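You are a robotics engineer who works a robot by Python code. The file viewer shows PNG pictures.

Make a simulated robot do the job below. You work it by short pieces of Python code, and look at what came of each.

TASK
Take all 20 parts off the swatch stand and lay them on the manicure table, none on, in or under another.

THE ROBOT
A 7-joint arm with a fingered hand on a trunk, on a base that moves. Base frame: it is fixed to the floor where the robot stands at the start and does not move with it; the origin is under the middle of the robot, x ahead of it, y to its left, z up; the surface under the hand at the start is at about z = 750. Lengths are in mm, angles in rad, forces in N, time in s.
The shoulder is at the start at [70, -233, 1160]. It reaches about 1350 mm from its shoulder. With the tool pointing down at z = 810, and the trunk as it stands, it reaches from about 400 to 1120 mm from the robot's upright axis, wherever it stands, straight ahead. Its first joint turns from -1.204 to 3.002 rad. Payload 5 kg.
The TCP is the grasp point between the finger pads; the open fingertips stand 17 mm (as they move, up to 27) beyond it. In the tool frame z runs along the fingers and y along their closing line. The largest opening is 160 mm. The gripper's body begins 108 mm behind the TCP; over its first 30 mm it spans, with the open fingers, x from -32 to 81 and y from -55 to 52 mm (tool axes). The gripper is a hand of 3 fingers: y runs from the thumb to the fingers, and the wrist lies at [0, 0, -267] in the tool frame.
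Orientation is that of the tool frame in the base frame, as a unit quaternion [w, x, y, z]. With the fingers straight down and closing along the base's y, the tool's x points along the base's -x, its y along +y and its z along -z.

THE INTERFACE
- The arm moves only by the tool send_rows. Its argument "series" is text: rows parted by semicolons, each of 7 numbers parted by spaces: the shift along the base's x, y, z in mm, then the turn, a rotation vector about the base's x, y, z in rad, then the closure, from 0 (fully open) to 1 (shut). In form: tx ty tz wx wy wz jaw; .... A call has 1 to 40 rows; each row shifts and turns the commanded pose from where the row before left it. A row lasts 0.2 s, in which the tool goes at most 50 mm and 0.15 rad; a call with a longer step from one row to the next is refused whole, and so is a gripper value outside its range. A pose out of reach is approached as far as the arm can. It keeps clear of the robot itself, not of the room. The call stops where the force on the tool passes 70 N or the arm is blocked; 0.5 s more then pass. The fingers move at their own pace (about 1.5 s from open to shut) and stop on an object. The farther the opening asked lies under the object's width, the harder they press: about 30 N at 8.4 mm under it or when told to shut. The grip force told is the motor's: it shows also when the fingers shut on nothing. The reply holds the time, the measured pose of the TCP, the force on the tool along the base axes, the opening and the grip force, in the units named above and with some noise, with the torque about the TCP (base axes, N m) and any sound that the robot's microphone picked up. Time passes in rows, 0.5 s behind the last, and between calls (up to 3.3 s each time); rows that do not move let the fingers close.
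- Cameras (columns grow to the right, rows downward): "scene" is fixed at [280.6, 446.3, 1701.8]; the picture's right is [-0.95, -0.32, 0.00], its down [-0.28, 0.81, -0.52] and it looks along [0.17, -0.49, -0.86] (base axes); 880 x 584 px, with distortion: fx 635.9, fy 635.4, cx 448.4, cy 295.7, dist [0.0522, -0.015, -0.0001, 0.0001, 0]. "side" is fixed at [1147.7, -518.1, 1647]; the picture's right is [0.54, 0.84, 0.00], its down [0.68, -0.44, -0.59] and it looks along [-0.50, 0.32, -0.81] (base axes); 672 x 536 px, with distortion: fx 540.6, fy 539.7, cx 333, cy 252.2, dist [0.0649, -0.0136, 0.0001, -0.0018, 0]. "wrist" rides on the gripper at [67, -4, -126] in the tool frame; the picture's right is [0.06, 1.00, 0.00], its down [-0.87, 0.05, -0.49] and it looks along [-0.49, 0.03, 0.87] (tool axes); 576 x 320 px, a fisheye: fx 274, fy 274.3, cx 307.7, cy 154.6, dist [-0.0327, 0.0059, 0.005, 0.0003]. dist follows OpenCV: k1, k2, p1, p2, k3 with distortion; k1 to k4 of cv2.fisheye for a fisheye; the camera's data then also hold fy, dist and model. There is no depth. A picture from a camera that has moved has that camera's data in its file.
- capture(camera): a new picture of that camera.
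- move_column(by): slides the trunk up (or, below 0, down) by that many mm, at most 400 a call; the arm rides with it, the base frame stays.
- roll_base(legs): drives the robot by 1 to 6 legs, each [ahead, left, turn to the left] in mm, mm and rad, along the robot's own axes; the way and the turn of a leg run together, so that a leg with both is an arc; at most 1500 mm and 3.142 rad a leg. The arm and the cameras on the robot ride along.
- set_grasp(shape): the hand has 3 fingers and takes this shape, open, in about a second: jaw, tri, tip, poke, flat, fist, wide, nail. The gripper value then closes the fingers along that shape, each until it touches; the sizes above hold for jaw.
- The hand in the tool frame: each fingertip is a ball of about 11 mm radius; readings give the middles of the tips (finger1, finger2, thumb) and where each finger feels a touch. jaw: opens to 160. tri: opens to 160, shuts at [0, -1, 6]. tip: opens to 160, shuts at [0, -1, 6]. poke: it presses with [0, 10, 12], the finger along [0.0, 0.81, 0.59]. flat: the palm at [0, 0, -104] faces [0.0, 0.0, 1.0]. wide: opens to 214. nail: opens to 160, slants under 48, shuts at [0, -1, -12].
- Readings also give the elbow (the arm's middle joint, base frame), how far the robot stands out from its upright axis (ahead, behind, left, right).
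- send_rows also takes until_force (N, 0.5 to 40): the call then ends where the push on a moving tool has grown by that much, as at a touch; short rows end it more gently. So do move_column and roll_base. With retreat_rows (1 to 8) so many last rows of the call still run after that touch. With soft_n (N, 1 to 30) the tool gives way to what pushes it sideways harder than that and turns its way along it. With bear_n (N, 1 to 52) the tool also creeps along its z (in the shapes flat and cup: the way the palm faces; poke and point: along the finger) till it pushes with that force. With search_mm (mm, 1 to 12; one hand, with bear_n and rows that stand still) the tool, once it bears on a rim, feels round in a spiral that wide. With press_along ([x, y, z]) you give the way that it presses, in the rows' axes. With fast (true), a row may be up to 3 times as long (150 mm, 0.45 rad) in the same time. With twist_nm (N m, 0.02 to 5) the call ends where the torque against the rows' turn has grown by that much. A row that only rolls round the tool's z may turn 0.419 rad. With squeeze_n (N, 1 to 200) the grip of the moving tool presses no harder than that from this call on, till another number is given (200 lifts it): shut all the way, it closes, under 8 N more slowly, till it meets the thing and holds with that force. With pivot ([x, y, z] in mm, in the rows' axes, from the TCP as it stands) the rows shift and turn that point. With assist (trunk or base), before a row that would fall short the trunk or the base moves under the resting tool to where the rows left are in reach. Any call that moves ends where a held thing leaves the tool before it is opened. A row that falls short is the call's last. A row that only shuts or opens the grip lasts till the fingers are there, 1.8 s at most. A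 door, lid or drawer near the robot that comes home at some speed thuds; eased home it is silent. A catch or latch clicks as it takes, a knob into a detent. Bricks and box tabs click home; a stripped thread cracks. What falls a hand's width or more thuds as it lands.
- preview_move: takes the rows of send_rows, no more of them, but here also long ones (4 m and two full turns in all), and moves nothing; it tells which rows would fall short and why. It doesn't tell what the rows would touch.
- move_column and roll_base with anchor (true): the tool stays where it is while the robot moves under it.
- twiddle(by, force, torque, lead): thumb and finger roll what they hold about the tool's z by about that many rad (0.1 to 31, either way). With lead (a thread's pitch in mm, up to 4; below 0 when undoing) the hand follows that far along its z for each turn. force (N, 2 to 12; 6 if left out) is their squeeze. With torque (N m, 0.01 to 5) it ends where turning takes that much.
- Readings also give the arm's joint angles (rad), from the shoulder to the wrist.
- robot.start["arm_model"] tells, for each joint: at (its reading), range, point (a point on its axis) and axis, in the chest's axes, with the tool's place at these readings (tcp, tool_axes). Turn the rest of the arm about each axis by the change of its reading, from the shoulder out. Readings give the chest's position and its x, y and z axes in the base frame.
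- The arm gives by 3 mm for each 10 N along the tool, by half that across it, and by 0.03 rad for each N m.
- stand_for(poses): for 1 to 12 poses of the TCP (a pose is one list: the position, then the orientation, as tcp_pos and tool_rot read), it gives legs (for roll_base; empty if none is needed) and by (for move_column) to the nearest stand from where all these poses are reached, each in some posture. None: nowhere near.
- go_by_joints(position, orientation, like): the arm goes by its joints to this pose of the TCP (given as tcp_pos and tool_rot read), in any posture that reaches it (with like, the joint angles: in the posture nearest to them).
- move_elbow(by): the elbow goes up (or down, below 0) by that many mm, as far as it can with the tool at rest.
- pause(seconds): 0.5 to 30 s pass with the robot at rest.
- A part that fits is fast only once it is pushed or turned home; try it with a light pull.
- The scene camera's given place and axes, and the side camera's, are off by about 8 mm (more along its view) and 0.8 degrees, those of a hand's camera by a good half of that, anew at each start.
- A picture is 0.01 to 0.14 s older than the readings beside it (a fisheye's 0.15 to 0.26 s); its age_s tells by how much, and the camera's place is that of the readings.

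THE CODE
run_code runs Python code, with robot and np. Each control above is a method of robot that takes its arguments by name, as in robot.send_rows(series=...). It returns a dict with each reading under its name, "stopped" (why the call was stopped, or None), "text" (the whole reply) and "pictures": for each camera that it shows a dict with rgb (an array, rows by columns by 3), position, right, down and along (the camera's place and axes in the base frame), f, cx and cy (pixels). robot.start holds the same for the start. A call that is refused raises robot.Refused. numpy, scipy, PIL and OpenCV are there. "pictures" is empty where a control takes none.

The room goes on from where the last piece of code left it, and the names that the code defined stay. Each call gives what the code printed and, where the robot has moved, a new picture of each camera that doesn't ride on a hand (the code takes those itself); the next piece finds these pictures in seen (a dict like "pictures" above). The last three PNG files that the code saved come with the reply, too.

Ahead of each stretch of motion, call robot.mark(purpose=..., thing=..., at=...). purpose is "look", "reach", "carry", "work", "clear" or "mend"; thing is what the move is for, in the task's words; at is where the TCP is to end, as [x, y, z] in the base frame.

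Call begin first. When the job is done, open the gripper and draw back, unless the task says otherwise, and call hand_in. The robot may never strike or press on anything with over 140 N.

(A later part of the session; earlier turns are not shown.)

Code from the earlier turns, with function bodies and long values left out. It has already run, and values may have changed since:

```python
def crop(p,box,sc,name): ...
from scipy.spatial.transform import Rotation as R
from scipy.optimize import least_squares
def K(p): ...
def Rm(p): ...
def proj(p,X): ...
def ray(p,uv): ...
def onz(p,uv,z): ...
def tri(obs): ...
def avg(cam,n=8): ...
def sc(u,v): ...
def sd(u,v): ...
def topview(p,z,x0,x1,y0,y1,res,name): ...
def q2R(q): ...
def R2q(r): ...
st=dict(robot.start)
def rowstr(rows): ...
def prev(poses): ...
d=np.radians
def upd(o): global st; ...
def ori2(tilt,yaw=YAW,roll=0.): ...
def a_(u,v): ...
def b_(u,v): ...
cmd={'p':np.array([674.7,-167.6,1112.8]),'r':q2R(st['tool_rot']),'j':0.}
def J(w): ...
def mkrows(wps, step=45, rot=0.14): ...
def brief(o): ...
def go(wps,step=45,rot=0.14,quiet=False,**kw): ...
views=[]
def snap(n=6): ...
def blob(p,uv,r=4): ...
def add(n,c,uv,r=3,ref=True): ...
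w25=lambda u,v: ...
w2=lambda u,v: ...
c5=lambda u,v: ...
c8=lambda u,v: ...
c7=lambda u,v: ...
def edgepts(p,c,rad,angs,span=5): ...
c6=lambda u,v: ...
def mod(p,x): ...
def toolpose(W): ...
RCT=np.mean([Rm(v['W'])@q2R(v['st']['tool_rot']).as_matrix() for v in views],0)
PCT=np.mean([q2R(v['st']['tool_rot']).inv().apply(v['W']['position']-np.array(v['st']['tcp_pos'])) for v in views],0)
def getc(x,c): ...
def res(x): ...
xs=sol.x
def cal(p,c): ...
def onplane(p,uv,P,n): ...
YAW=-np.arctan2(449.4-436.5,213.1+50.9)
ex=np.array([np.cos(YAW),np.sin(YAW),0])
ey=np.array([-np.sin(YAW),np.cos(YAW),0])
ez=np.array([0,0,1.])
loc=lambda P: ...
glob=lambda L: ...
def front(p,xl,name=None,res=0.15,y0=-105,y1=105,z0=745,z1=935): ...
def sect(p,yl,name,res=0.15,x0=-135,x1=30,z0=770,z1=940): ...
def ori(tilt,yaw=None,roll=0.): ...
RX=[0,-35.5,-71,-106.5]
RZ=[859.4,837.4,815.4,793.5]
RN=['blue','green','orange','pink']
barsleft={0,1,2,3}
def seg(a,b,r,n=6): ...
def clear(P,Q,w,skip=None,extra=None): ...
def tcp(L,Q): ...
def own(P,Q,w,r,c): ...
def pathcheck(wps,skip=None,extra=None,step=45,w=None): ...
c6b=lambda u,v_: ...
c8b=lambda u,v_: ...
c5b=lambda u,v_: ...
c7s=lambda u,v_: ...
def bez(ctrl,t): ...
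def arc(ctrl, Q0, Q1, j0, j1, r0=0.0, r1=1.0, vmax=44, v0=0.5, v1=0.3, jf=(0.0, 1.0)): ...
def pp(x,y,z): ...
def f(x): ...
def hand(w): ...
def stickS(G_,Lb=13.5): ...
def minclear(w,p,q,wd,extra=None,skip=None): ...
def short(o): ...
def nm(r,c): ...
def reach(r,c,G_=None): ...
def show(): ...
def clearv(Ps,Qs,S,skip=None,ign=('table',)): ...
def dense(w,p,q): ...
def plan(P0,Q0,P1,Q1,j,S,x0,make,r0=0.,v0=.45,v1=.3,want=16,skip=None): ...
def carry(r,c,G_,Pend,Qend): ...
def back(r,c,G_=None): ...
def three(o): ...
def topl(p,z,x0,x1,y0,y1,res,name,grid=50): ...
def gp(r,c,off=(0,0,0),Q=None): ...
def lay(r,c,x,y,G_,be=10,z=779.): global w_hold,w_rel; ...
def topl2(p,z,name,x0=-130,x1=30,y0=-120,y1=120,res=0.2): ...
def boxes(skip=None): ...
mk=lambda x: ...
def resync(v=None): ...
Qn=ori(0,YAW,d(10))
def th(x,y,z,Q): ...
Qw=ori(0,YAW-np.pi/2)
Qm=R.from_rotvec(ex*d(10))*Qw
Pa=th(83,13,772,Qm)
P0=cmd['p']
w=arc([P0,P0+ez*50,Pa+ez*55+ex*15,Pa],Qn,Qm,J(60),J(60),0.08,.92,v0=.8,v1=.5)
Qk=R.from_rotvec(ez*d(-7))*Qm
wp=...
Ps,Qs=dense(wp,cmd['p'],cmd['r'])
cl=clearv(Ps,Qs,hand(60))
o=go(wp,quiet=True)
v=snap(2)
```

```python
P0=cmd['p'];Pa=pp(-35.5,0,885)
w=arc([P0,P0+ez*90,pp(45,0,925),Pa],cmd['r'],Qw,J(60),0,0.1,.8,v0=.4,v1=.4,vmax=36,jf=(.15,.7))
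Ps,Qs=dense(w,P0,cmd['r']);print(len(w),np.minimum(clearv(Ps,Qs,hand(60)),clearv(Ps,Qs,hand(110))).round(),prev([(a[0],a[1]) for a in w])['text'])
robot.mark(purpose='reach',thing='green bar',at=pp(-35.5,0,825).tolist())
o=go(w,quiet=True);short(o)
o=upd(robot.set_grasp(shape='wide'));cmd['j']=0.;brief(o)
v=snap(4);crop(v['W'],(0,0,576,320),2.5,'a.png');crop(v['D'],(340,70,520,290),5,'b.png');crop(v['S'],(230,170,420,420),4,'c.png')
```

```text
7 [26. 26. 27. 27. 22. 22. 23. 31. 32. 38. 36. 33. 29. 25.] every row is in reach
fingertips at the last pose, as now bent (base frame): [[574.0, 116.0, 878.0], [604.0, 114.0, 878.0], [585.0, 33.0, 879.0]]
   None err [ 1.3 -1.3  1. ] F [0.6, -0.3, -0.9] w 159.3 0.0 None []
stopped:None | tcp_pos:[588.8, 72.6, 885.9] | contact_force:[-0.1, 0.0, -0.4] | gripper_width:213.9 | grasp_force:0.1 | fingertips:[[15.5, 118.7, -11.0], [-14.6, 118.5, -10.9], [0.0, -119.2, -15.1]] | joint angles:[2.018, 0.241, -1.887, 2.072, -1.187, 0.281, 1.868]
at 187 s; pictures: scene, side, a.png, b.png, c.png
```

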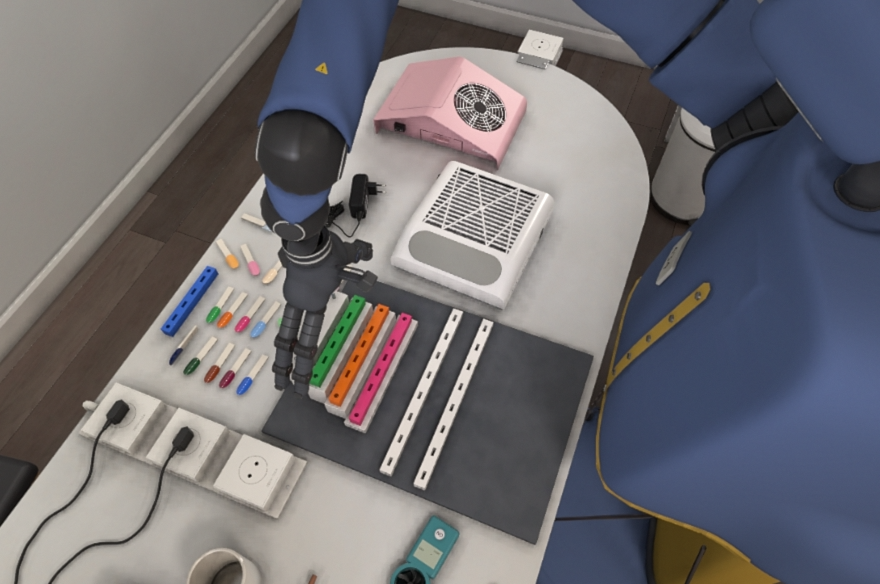

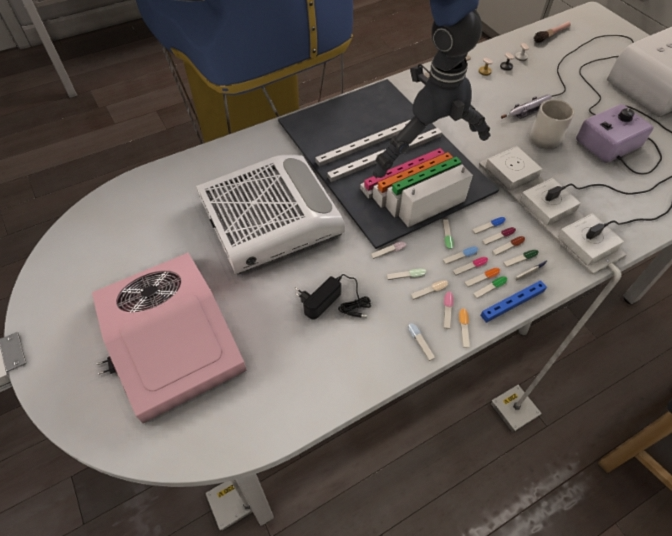

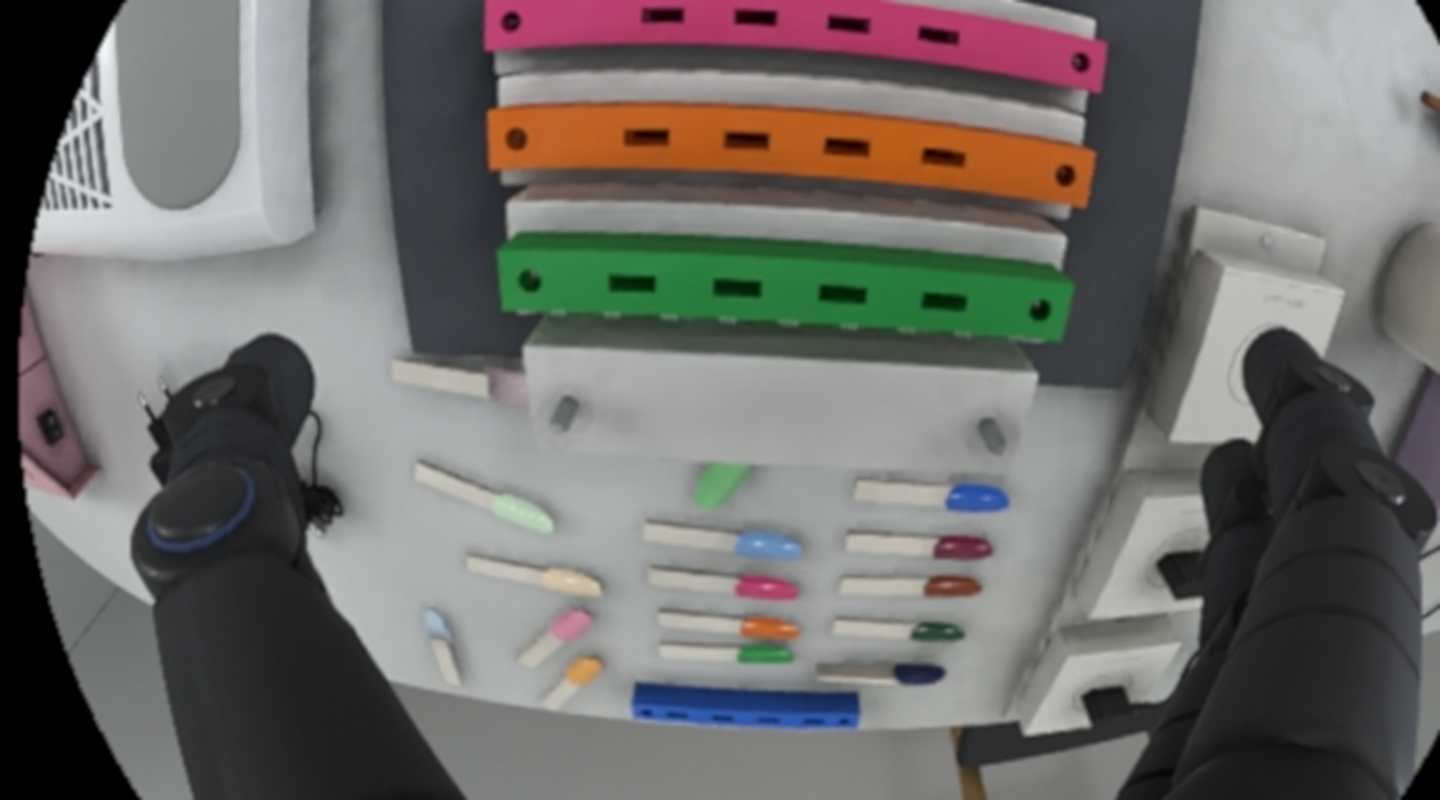

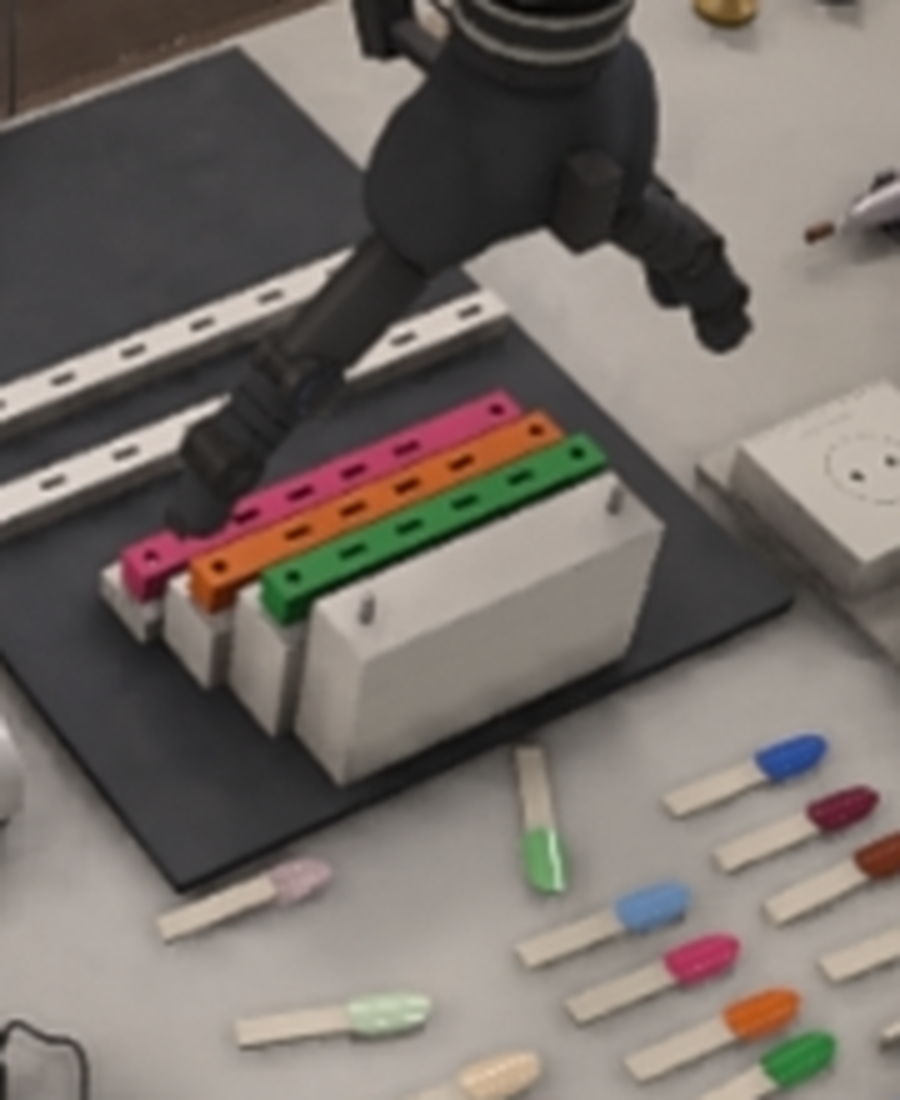

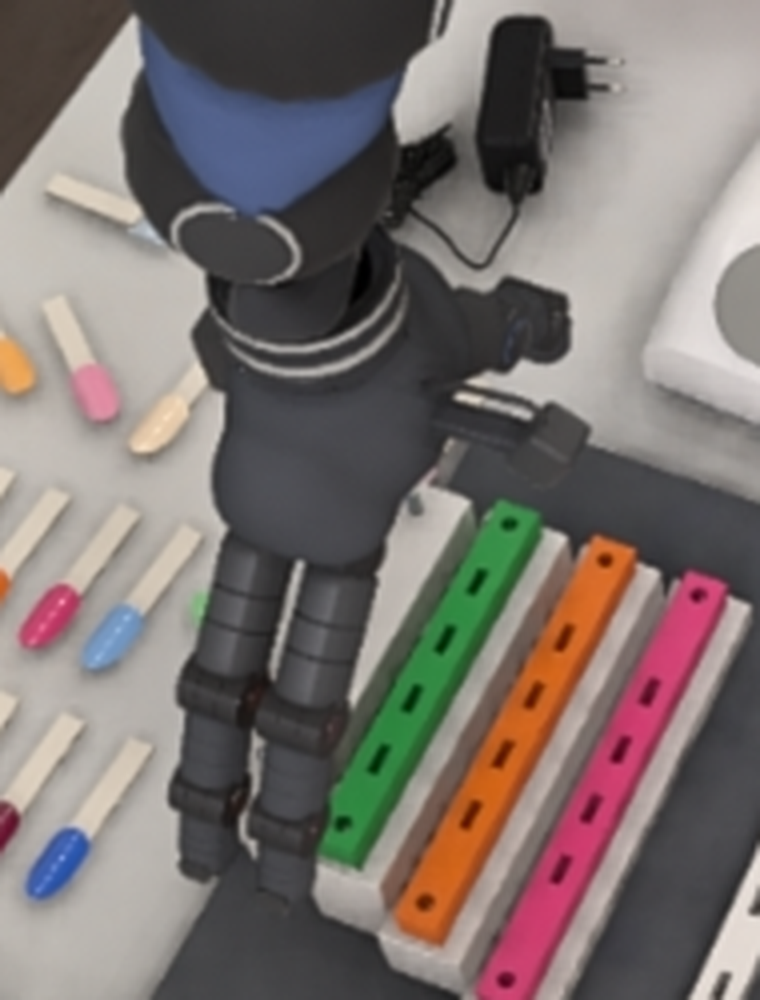

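```python
def joints(W,caps):
    Rt=q2R(st['tool_rot']);T=W['position']-Rt.apply(PCT);xt=Rt.apply([1,0,0])
    for n,uv,xo in caps: print(n,Rt.inv().apply(onplane(cal(W,'W'),w25(*uv),T+xt*xo,xt)[0]-T))
joints(v['W'],[('thPIP',(200,505),16),('thDIP',(213,390),13),('fDIP',(1335,378),27),('fPIP',(1382,482),28)])
Wq=cal(v['W'],'W')
print([loc(onz(Wq,w25(*uv),z)[0]) for uv,z in [((529,280),837.4),((1040,309),837.4),((516,138),815.4),((1065,174),815.4)]],loc(resync()))
def JW(w): return float(np.clip(1-w/214,0,1))
o=go([(pp(-35.5,0,862),Qw,JW(174),8)]);
v=snap(4);crop(v['W'],(0,0,576,320),2.5,'a.png');crop(v['D'],(340,70,520,290),5,'b.png')
```

```text
thPIP [ 16.  -80.2 -67.4]
thDIP [  13.  -108.2  -34.2]
fDIP [ 27.  101.9 -31.8]
fPIP [ 28.   78.5 -66.7]
[array([-39.1, -69.1, 837.4]), array([-39.4,  69.6, 837.4]), array([-74.2, -78.9, 815.4]), array([-74.6,  79.5, 815.4])] [-35.   -1.1 885.6]
stopped:None | tcp_pos:[587.2, 73.9, 860.8] | contact_force:[0.0, 0.8, 0.8] | gripper_width:183.5 | grasp_force:0.0 | fingertips:[[14.4, 104.2, -1.6], [-14.9, 102.8, -0.2], [0.0, -102.9, -1.9]] | joint angles:[1.984, 0.234, -1.902, 2.072, -1.178, 0.241, 1.868]
    ["joints allow a turn about the tool's z of: [1.047, -5.061]"]
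   err [-0.1 -0.2 -1.2] [0.002, -0.002, 0.001]
at 188 s; pictures: scene, side, a.png, b.png
```

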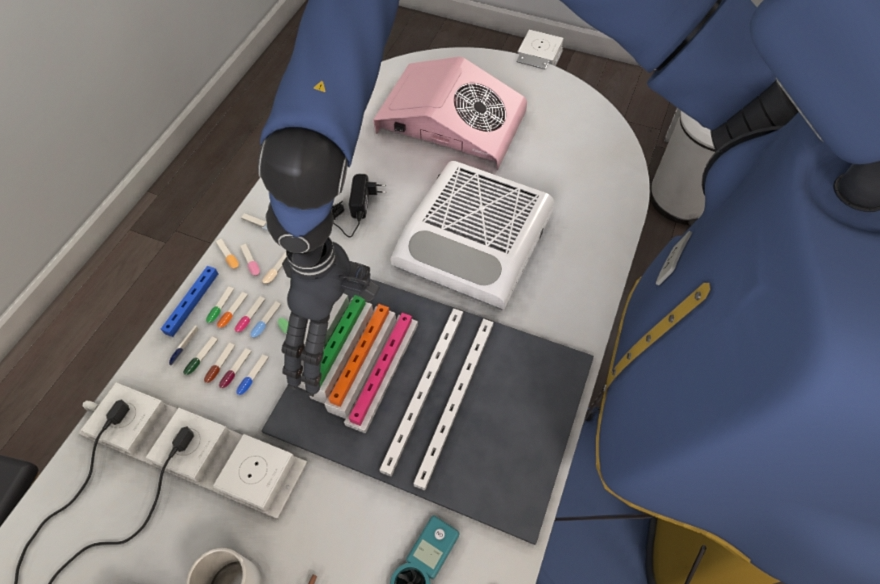

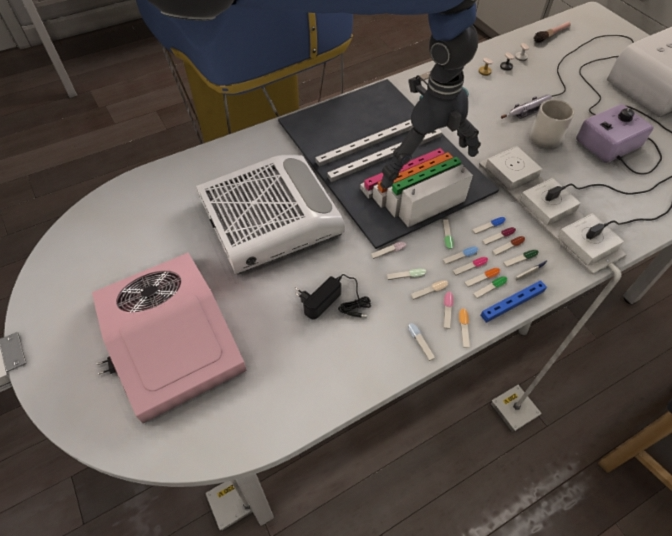

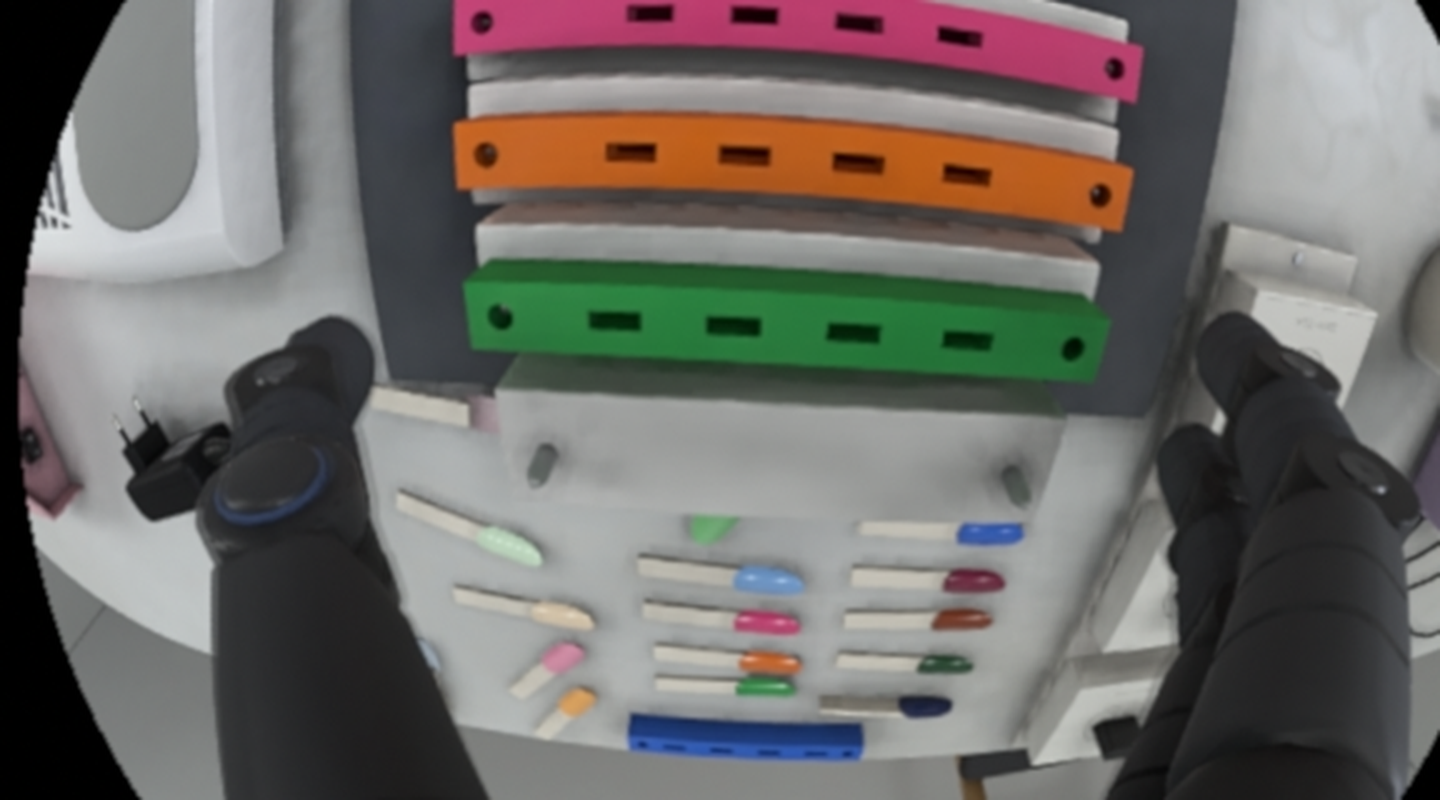

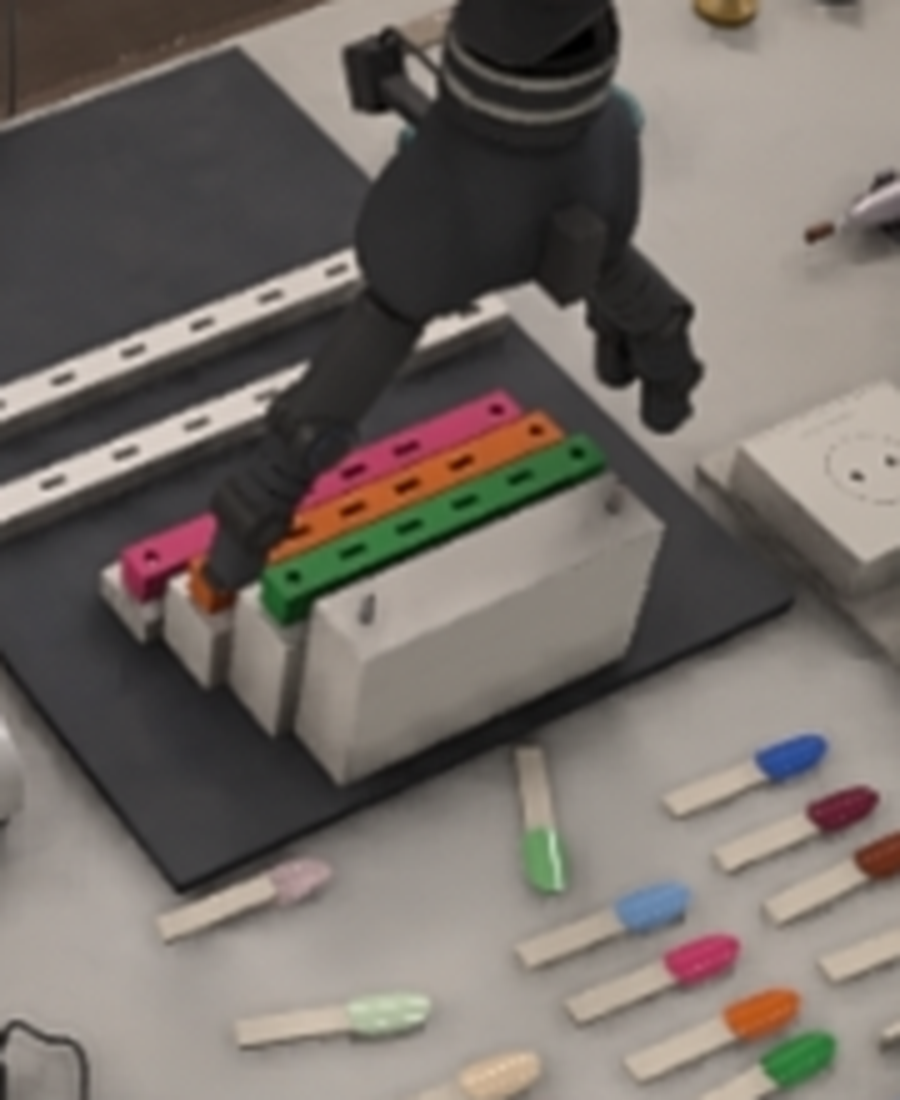

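```python
def pnp(W,pts):
    Wq=cal(W,'W');L=np.array([p[0] for p in pts],float);uv=np.array([w25(*p[1]) for p in pts])
    s=least_squares(lambda x:np.r_[(proj(mod(Wq,x),glob(L))-uv).ravel()/.4,x[:3]/4,x[3:]/.006],np.zeros(6),x_scale=[1,1,1,.01,.01,.01])
    Wn=mod(Wq,s.x);Mraw=R.from_rotvec(xs[15:18]).as_matrix()@Rm(Wn);praw=Wn['position']-xs[12:15]@Mraw
    Rt=R.from_matrix(Mraw.T@RCT);T=praw-Rt.apply(PCT)
    print('TCP',loc(T),'rot',(Rt*Qw.inv()).as_rotvec().round(3).tolist(),'rms px',round(float(np.sqrt((s.fun[:-6]**2).mean())*.4),2));return T,Rt
def row(r,us): 
    h=60.3+9.9*r;return [((RX[r],y,RZ[r]),u) for y,u in zip([-h,-42,-14,14,42,h],us)]
pnp(views[-2]['W'],row(1,[(529,280),(632,283),(737,288),(842,293),(944,301),(1040,309)])+row(2,[(516,138),(646,137),(746,140),(847,147),(943,157),(1065,174)])+row(3,[(511,21),(662,15),(755,17),(848,24),(938,36),(1080,62)]))
pnp(views[-1]['W'],row(1,[(499,317),(614,320),(733,326),(852,333),(966,341),(1072,349)])+row(2,[(486,154),(631,152),(745,155),(858,163),(966,175),(1100,195)])+row(3,[(482,21),(650,13),(754,15),(858,23),(959,37),(1115,68)]))
print(loc(cmd['p']),loc(st['tcp_pos']))
W_=avg('wrist',4);joints(W_,[('thPIP',(272,483),16),('thDIP',(276,371),13),('fDIP',(1297,362),27),('fPIP',(1362,471),28)])
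Rt=q2R(st['tool_rot']);T=W_['position']-Rt.apply(PCT)
print([proj(cal(W_,'W'),T+Rt.apply(f))[0]*2.5 for f in [(15,98,2),(-15,98,2),(0,-98,1)]]);crop(W_,(0,0,576,320),2.5,'a.png')
```

```text
TCP [-34.   -1.4 887.9] rot [0.001, -0.002, -0.003] rms px 0.28
TCP [-34.4  -1.4 864.1] rot [-0.002, -0.005, -0.003] rms px 0.43
[-35.5  -0.  862. ] [-35.6  -0.2 860.8]
thPIP [ 16.  -71.1 -60.3]
thDIP [ 13.  -97.6 -25.4]
fDIP [ 27.   94.3 -26.6]
fPIP [ 28.   75.7 -64.1]
[array([1217.7,  351.3]), array([1177.8,  459.8]), array([351.5, 366. ])]
at 188 s; pictures: a.png
```

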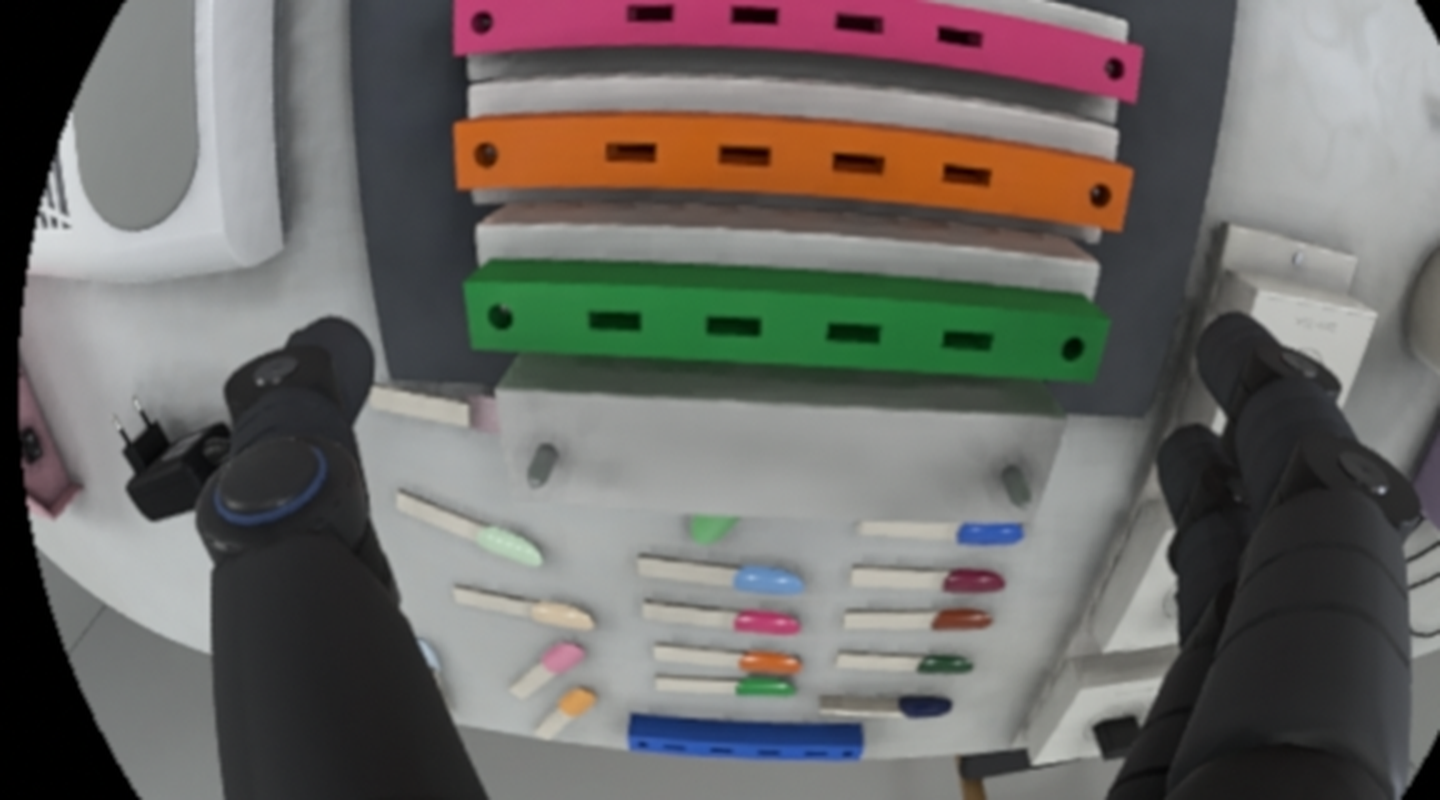

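```python
cmd['p']=cmd['p']+ex*1.0-ey*1.0+ez*1.0
Pg=pp(-35.5,0,838.4)
o=go([(Pg+ez*8,Qw,cmd['j'],49),(Pg+ez*2,Qw,cmd['j'],49),(Pg,Qw,cmd['j'],49)],quiet=True);short(o)
o=go([(Pg,Qw,1.0)],squeeze_n=20);
v=snap(3);crop(v['W'],(0,0,576,320),2.5,'a.png');crop(v['D'],(350,100,510,240),7,'b.png')
```

```text
None err [-1.7  0.2 -1.1] F [0.0, 0.2, -0.6] w 174.5 0.0 None []
stopped:None | tcp_pos:[585.9, 74.8, 837.2] | contact_force:[-0.8, -0.1, 1.1] | gripper_width:154.6 | grasp_force:20.0 | fingertips:[[14.1, 86.3, 6.0], [-14.8, 86.6, 6.7], [0.2, -91.4, 5.0]] | joint angles:[1.951, 0.223, -1.918, 2.068, -1.171, 0.202, 1.869]
    ['mean force: [0.02, 0.12, 0.14]', 'touch: [[9.9, 79.4, 3.7], [-8.8, 80.0, 3.0], [0.2, -80.2, 1.7]]', "joints allow a turn about the tool's z of: [1.047, -5.061]"]
   err [-1.4  0.7 -1.2] [0.002, -0.002, 0.001]
at 191 s; pictures: scene, side, a.png, b.png
```

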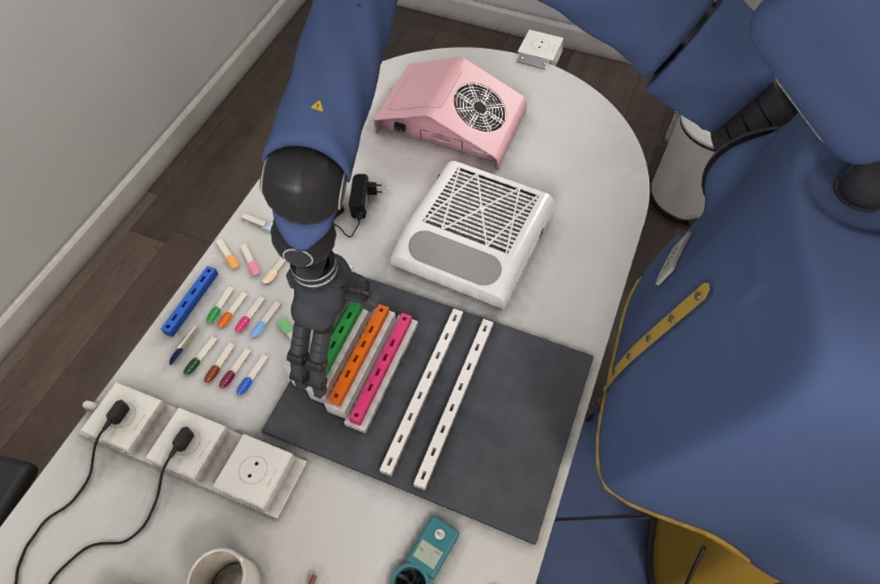

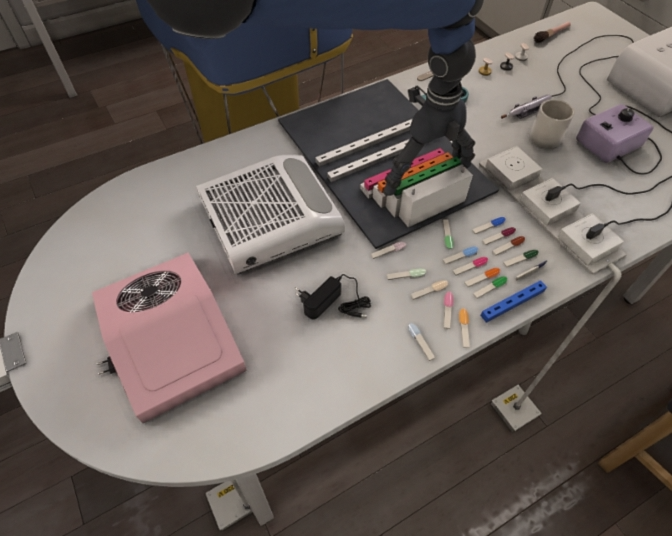

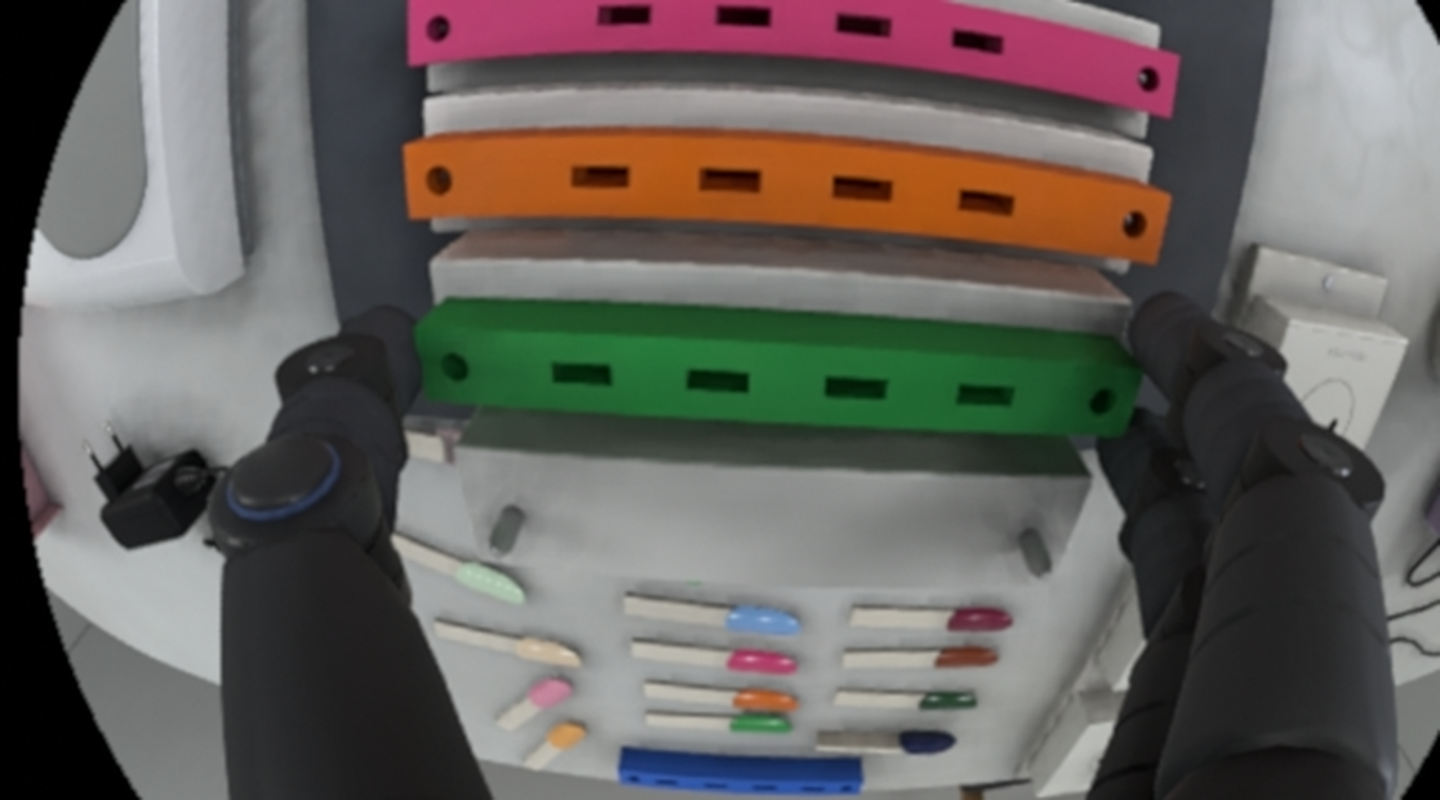

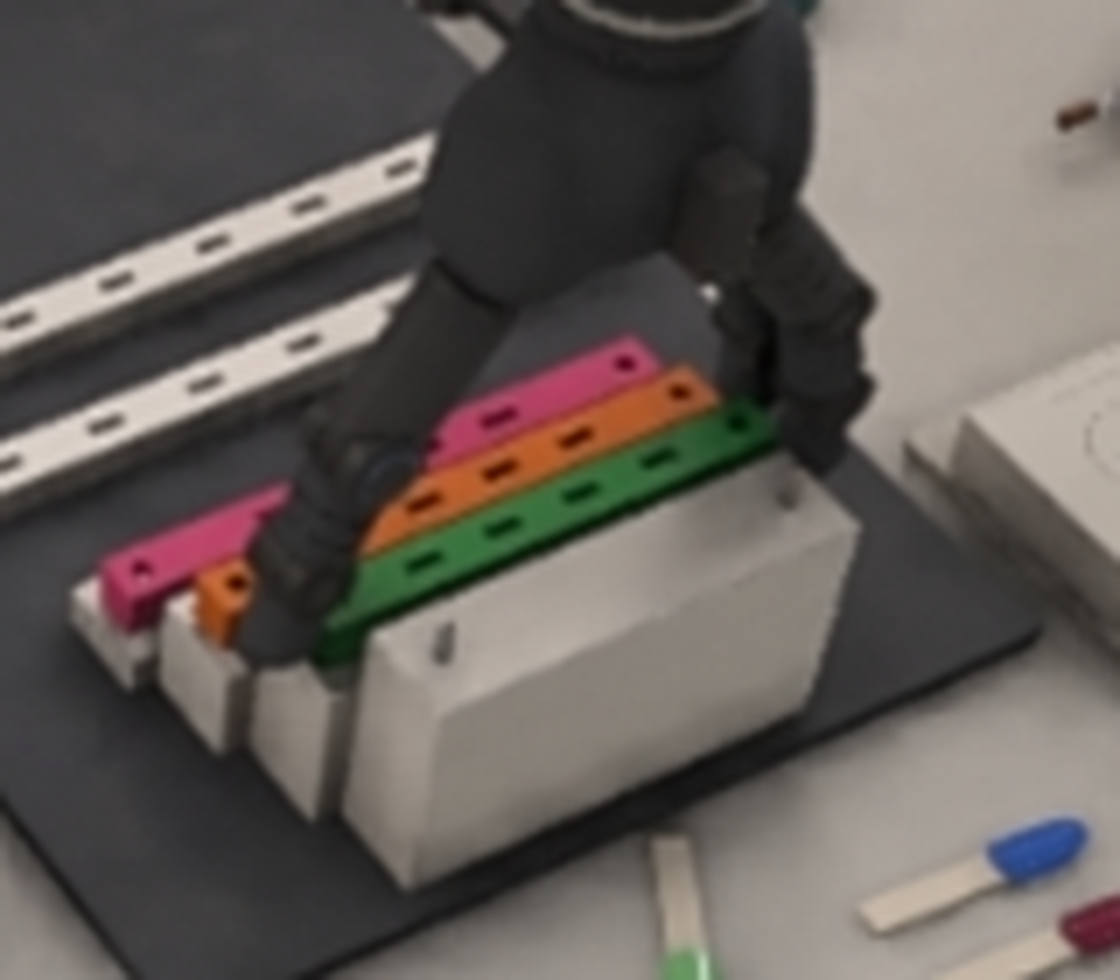

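```python
def barS(r,dz): h=69.6+9.9*r-8;return np.array([(0,y,dz,9) for y in np.linspace(-h,h,18)])
def wideS(r):
    h=69.6+9.9*r;S=[]
    for x in (15,-15): S+=seg((x,h+9,[0,6,2,-4][r]),(x,h+2,-26),12)+seg((x,h+2,-26),(x,h-18,-62),13)+seg((x,h-18,-62),(x,38,-106),13)
    S+=seg((0,-h-11,[0,5,0,-7][r]),(0,-h-7,-25),13)+seg((0,-h-7,-25),(0,-h+20,-60),16)+seg((0,-h+20,-60),(0,-35,-106),16)
    H=hand(14);return np.r_[S,H[H[:,2]<-107]]
_b3=boxes
def boxes(skip=None): return _b3(skip)+[(f'pin{r}',[RX[r]-3,s*(60.3+9.9*r)-3,RZ[r]-17],[RX[r]+3,s*(60.3+9.9*r)+3,RZ[r]-3]) for r in range(4) for s in (-1,1) if r not in barsleft]
def liftbar(r,Pg):
    o=go([(Pg+ez*22,Qw,1.0,5)],until_force=15,quiet=True);short(o)
    assert o['stopped'] is None and o.get('touch') and all(t is not None for t in o['touch']);barsleft.discard(r)
def carrybar(r,Pg,x,y):
    dz=Pg[2]-(RZ[r]-17);Pe=pp(x,y,751.5+dz);Pa=Pe+ez*8;P0=cmd['p'];L0=loc(P0);S=np.r_[wideS(r),barS(r,dz-8.5)]
    mk=lambda v:[P0,P0+ez*max(v[0],20)+ex*v[1]-ey*v[2],glob([v[3],v[4],v[5]]),Pa+ez*max(v[6],60),Pa]
    w,m=plan(P0,Qw,Pa,Qw,1.,S,[50+20*r,0,20,120,-200,930,100],mk,v0=.35,v1=.25,want=22);assert m>5
    t=prev([(a[0],a[1]) for a in w])['text'];assert t.startswith('every'),t
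    o=go(w,quiet=True);short(o);assert o['stopped'] is None and all(t is not None for t in o['touch'])
    o=go([(Pe-ez*4,Qw,1.0,2.4)],until_force=2.0,quiet=True);short(o)
    m_=resync();print('touch at',m_[2],'expected',Pe[2]);cmd['p']=np.array([cmd['p'][0],cmd['p'][1],m_[2]+.5])
robot.mark(purpose='carry',thing='green bar',at=pp(262,-365,769.5).tolist())
liftbar(1,Pg)
carrybar(1,Pg,262,-365)
v=snap(3);crop(v['W'],(0,0,576,320),2.5,'a.png');crop(v['D'],(200,240,450,480),4,'b.png')
```

```text
None err [-1.4 -0.1 -1. ] F [-0.2, -0.4, -0.8] w 152.2 20.1 [[8.6, 80.4, 4.6], [-10.0, 80.9, 3.7], [-0.1, -79.2, 2.1]] ['heard: pop']
   plan rows 15 len 510 min clear 13.0 lack 0.0 top 898
   None err [-1.3  0.7 -1.8] F [-0.9, 0.4, -0.3] w 152.1 19.8 [[7.7, 80.9, 5.1], [-10.2, 80.9, 4.4], [-0.3, -79.0, 2.7]] []
   stopped in row 4: the force on the tool changed by as much as was asked; the commanded pose now lies on the row's line, as far along as the tool got err [-0.9  1.3  5.2] F [-0.3, 0.6, -0.2] w 150.4 20.0 [[7.1, 79.9, 4.7], [-10.7, 80.8, 3.8], [0.1, -78.7, 2.9]] []
touch at 771.2996849094224 expected 769.5
at 197 s; pictures: scene, side, a.png, b.png
```

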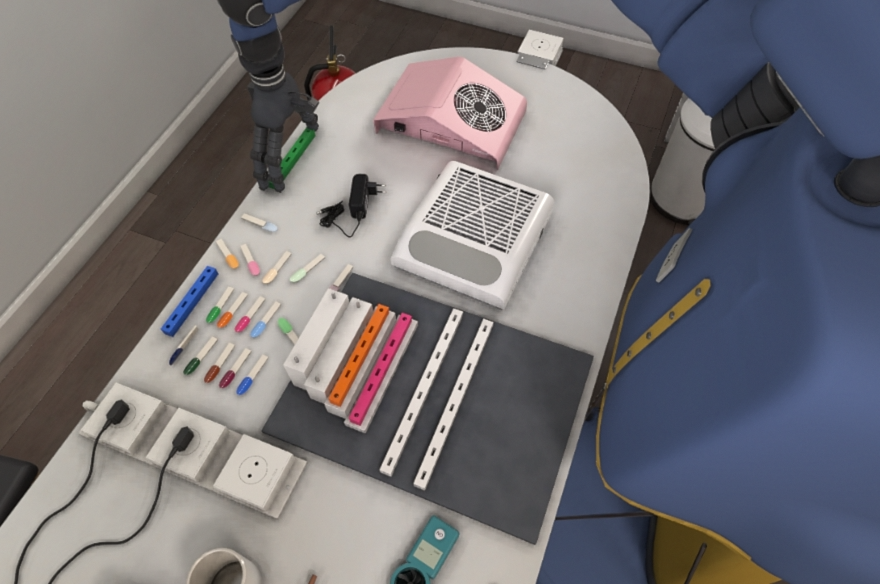

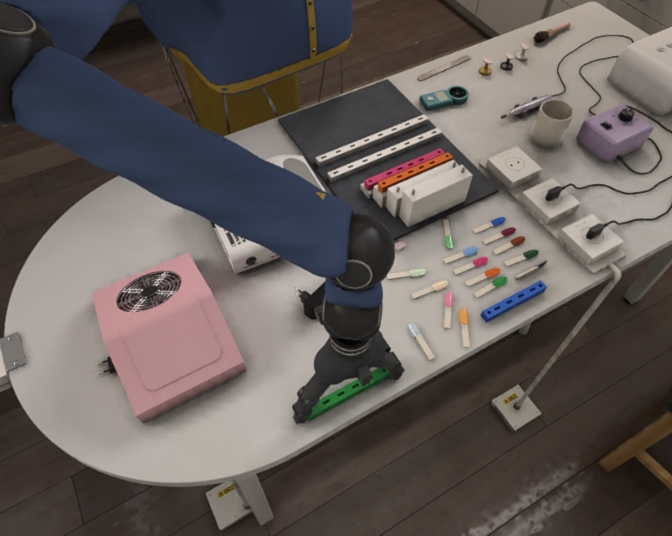

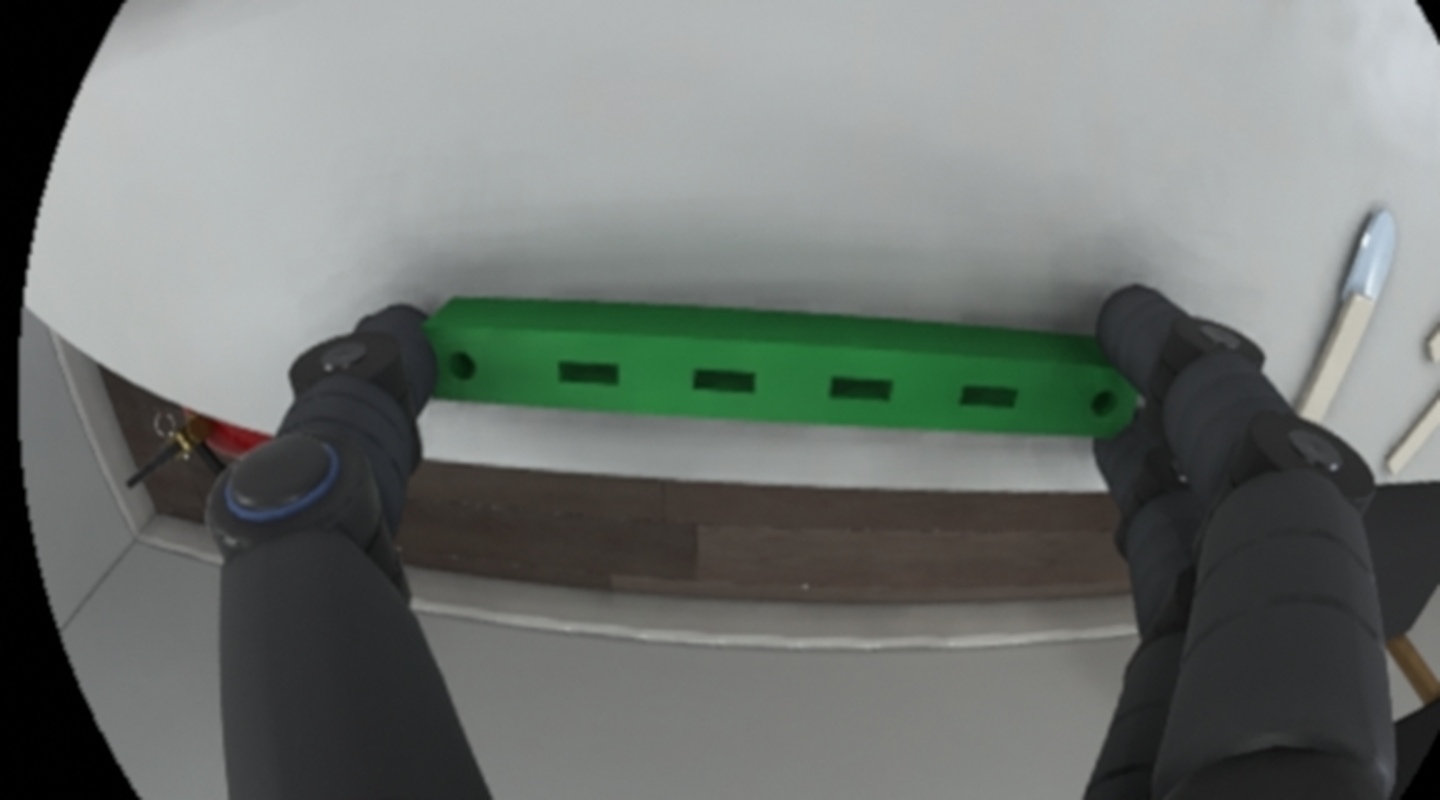

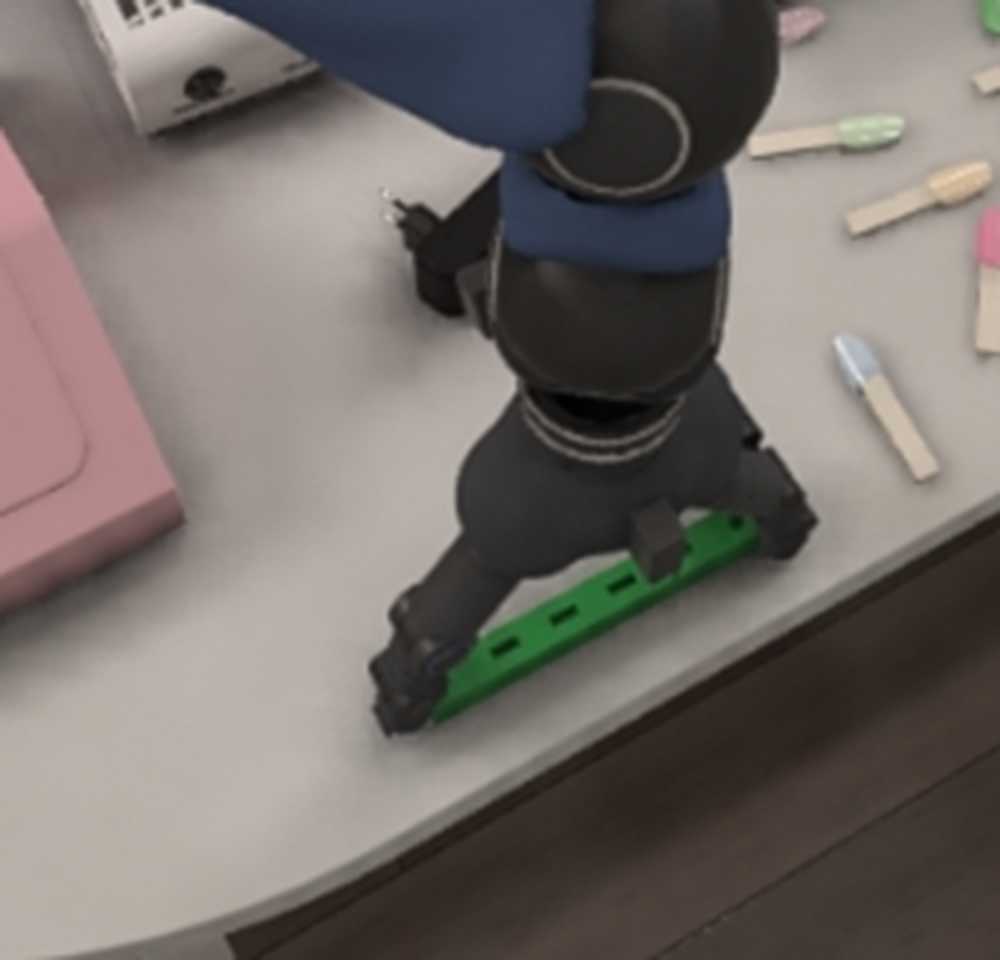

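```python
Qw0=ori(0,YAW-np.pi/2)
def leavebar(name,wopen):
    robot.mark(purpose='clear',thing=name,at=(cmd['p']+ez*20).tolist())
    o=go([(cmd['p'],cmd['r'],JW(wopen))],quiet=True);short(o)
def reachbar(r,Pg,wopen):
    P0=cmd['p'];Pa=Pg+ez*24;S=wideS(3) if r==3 else wideS(r+1)
    mk=lambda v:[P0,P0+ez*max(v[0],70),glob([v[1],v[2],v[3]]),Pa+ez*max(v[4],30)+ex*v[5]-ey*v[6],Pa]
    w,m=plan(P0,cmd['r'],Pa,Qw,JW(wopen),S,[100,120,-200,930,60+20*r,0,10],mk,v0=.3,v1=.25,want=22);assert m>4
    w+=[(Pg+ez*h,Qw,JW(wopen),49) for h in (12,4,0)]
    t=prev([(a[0],a[1]) for a in w])['text'];assert t.startswith('every'),t
    robot.mark(purpose='reach',thing=RN[r]+' bar',at=Pg.tolist())
    o=go(w,quiet=True);short(o);print(o['fingertips'])
leavebar('green bar',198)
Qw=R.from_rotvec(ex*d(.6))*Qw0
Pg=pp(-71,0.5,812.8)
reachbar(2,Pg,198)
v=snap(3);crop(v['W'],(0,0,576,320),2.5,'a.png');topl(cal(v['S'],'S'),760,0,320,-520,180,0.5,'b.png')
```

```text
None err [-0.9  1.3 -0.9] F [0.2, 0.3, 0.3] w 197.1 0.1 None []
   plan rows 16 len 525 min clear 18.2 lack 0.0 top 881
   None err [-0.2  1.3 -1.3] F [0.5, -0.4, -0.2] w 197.1 0.0 None []
[[15.3, 109.8, -6.1], [-15.4, 108.6, -6.2], [0.1, -111.5, -7.9]]
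at 203 s; pictures: scene, side, a.png, b.png
```

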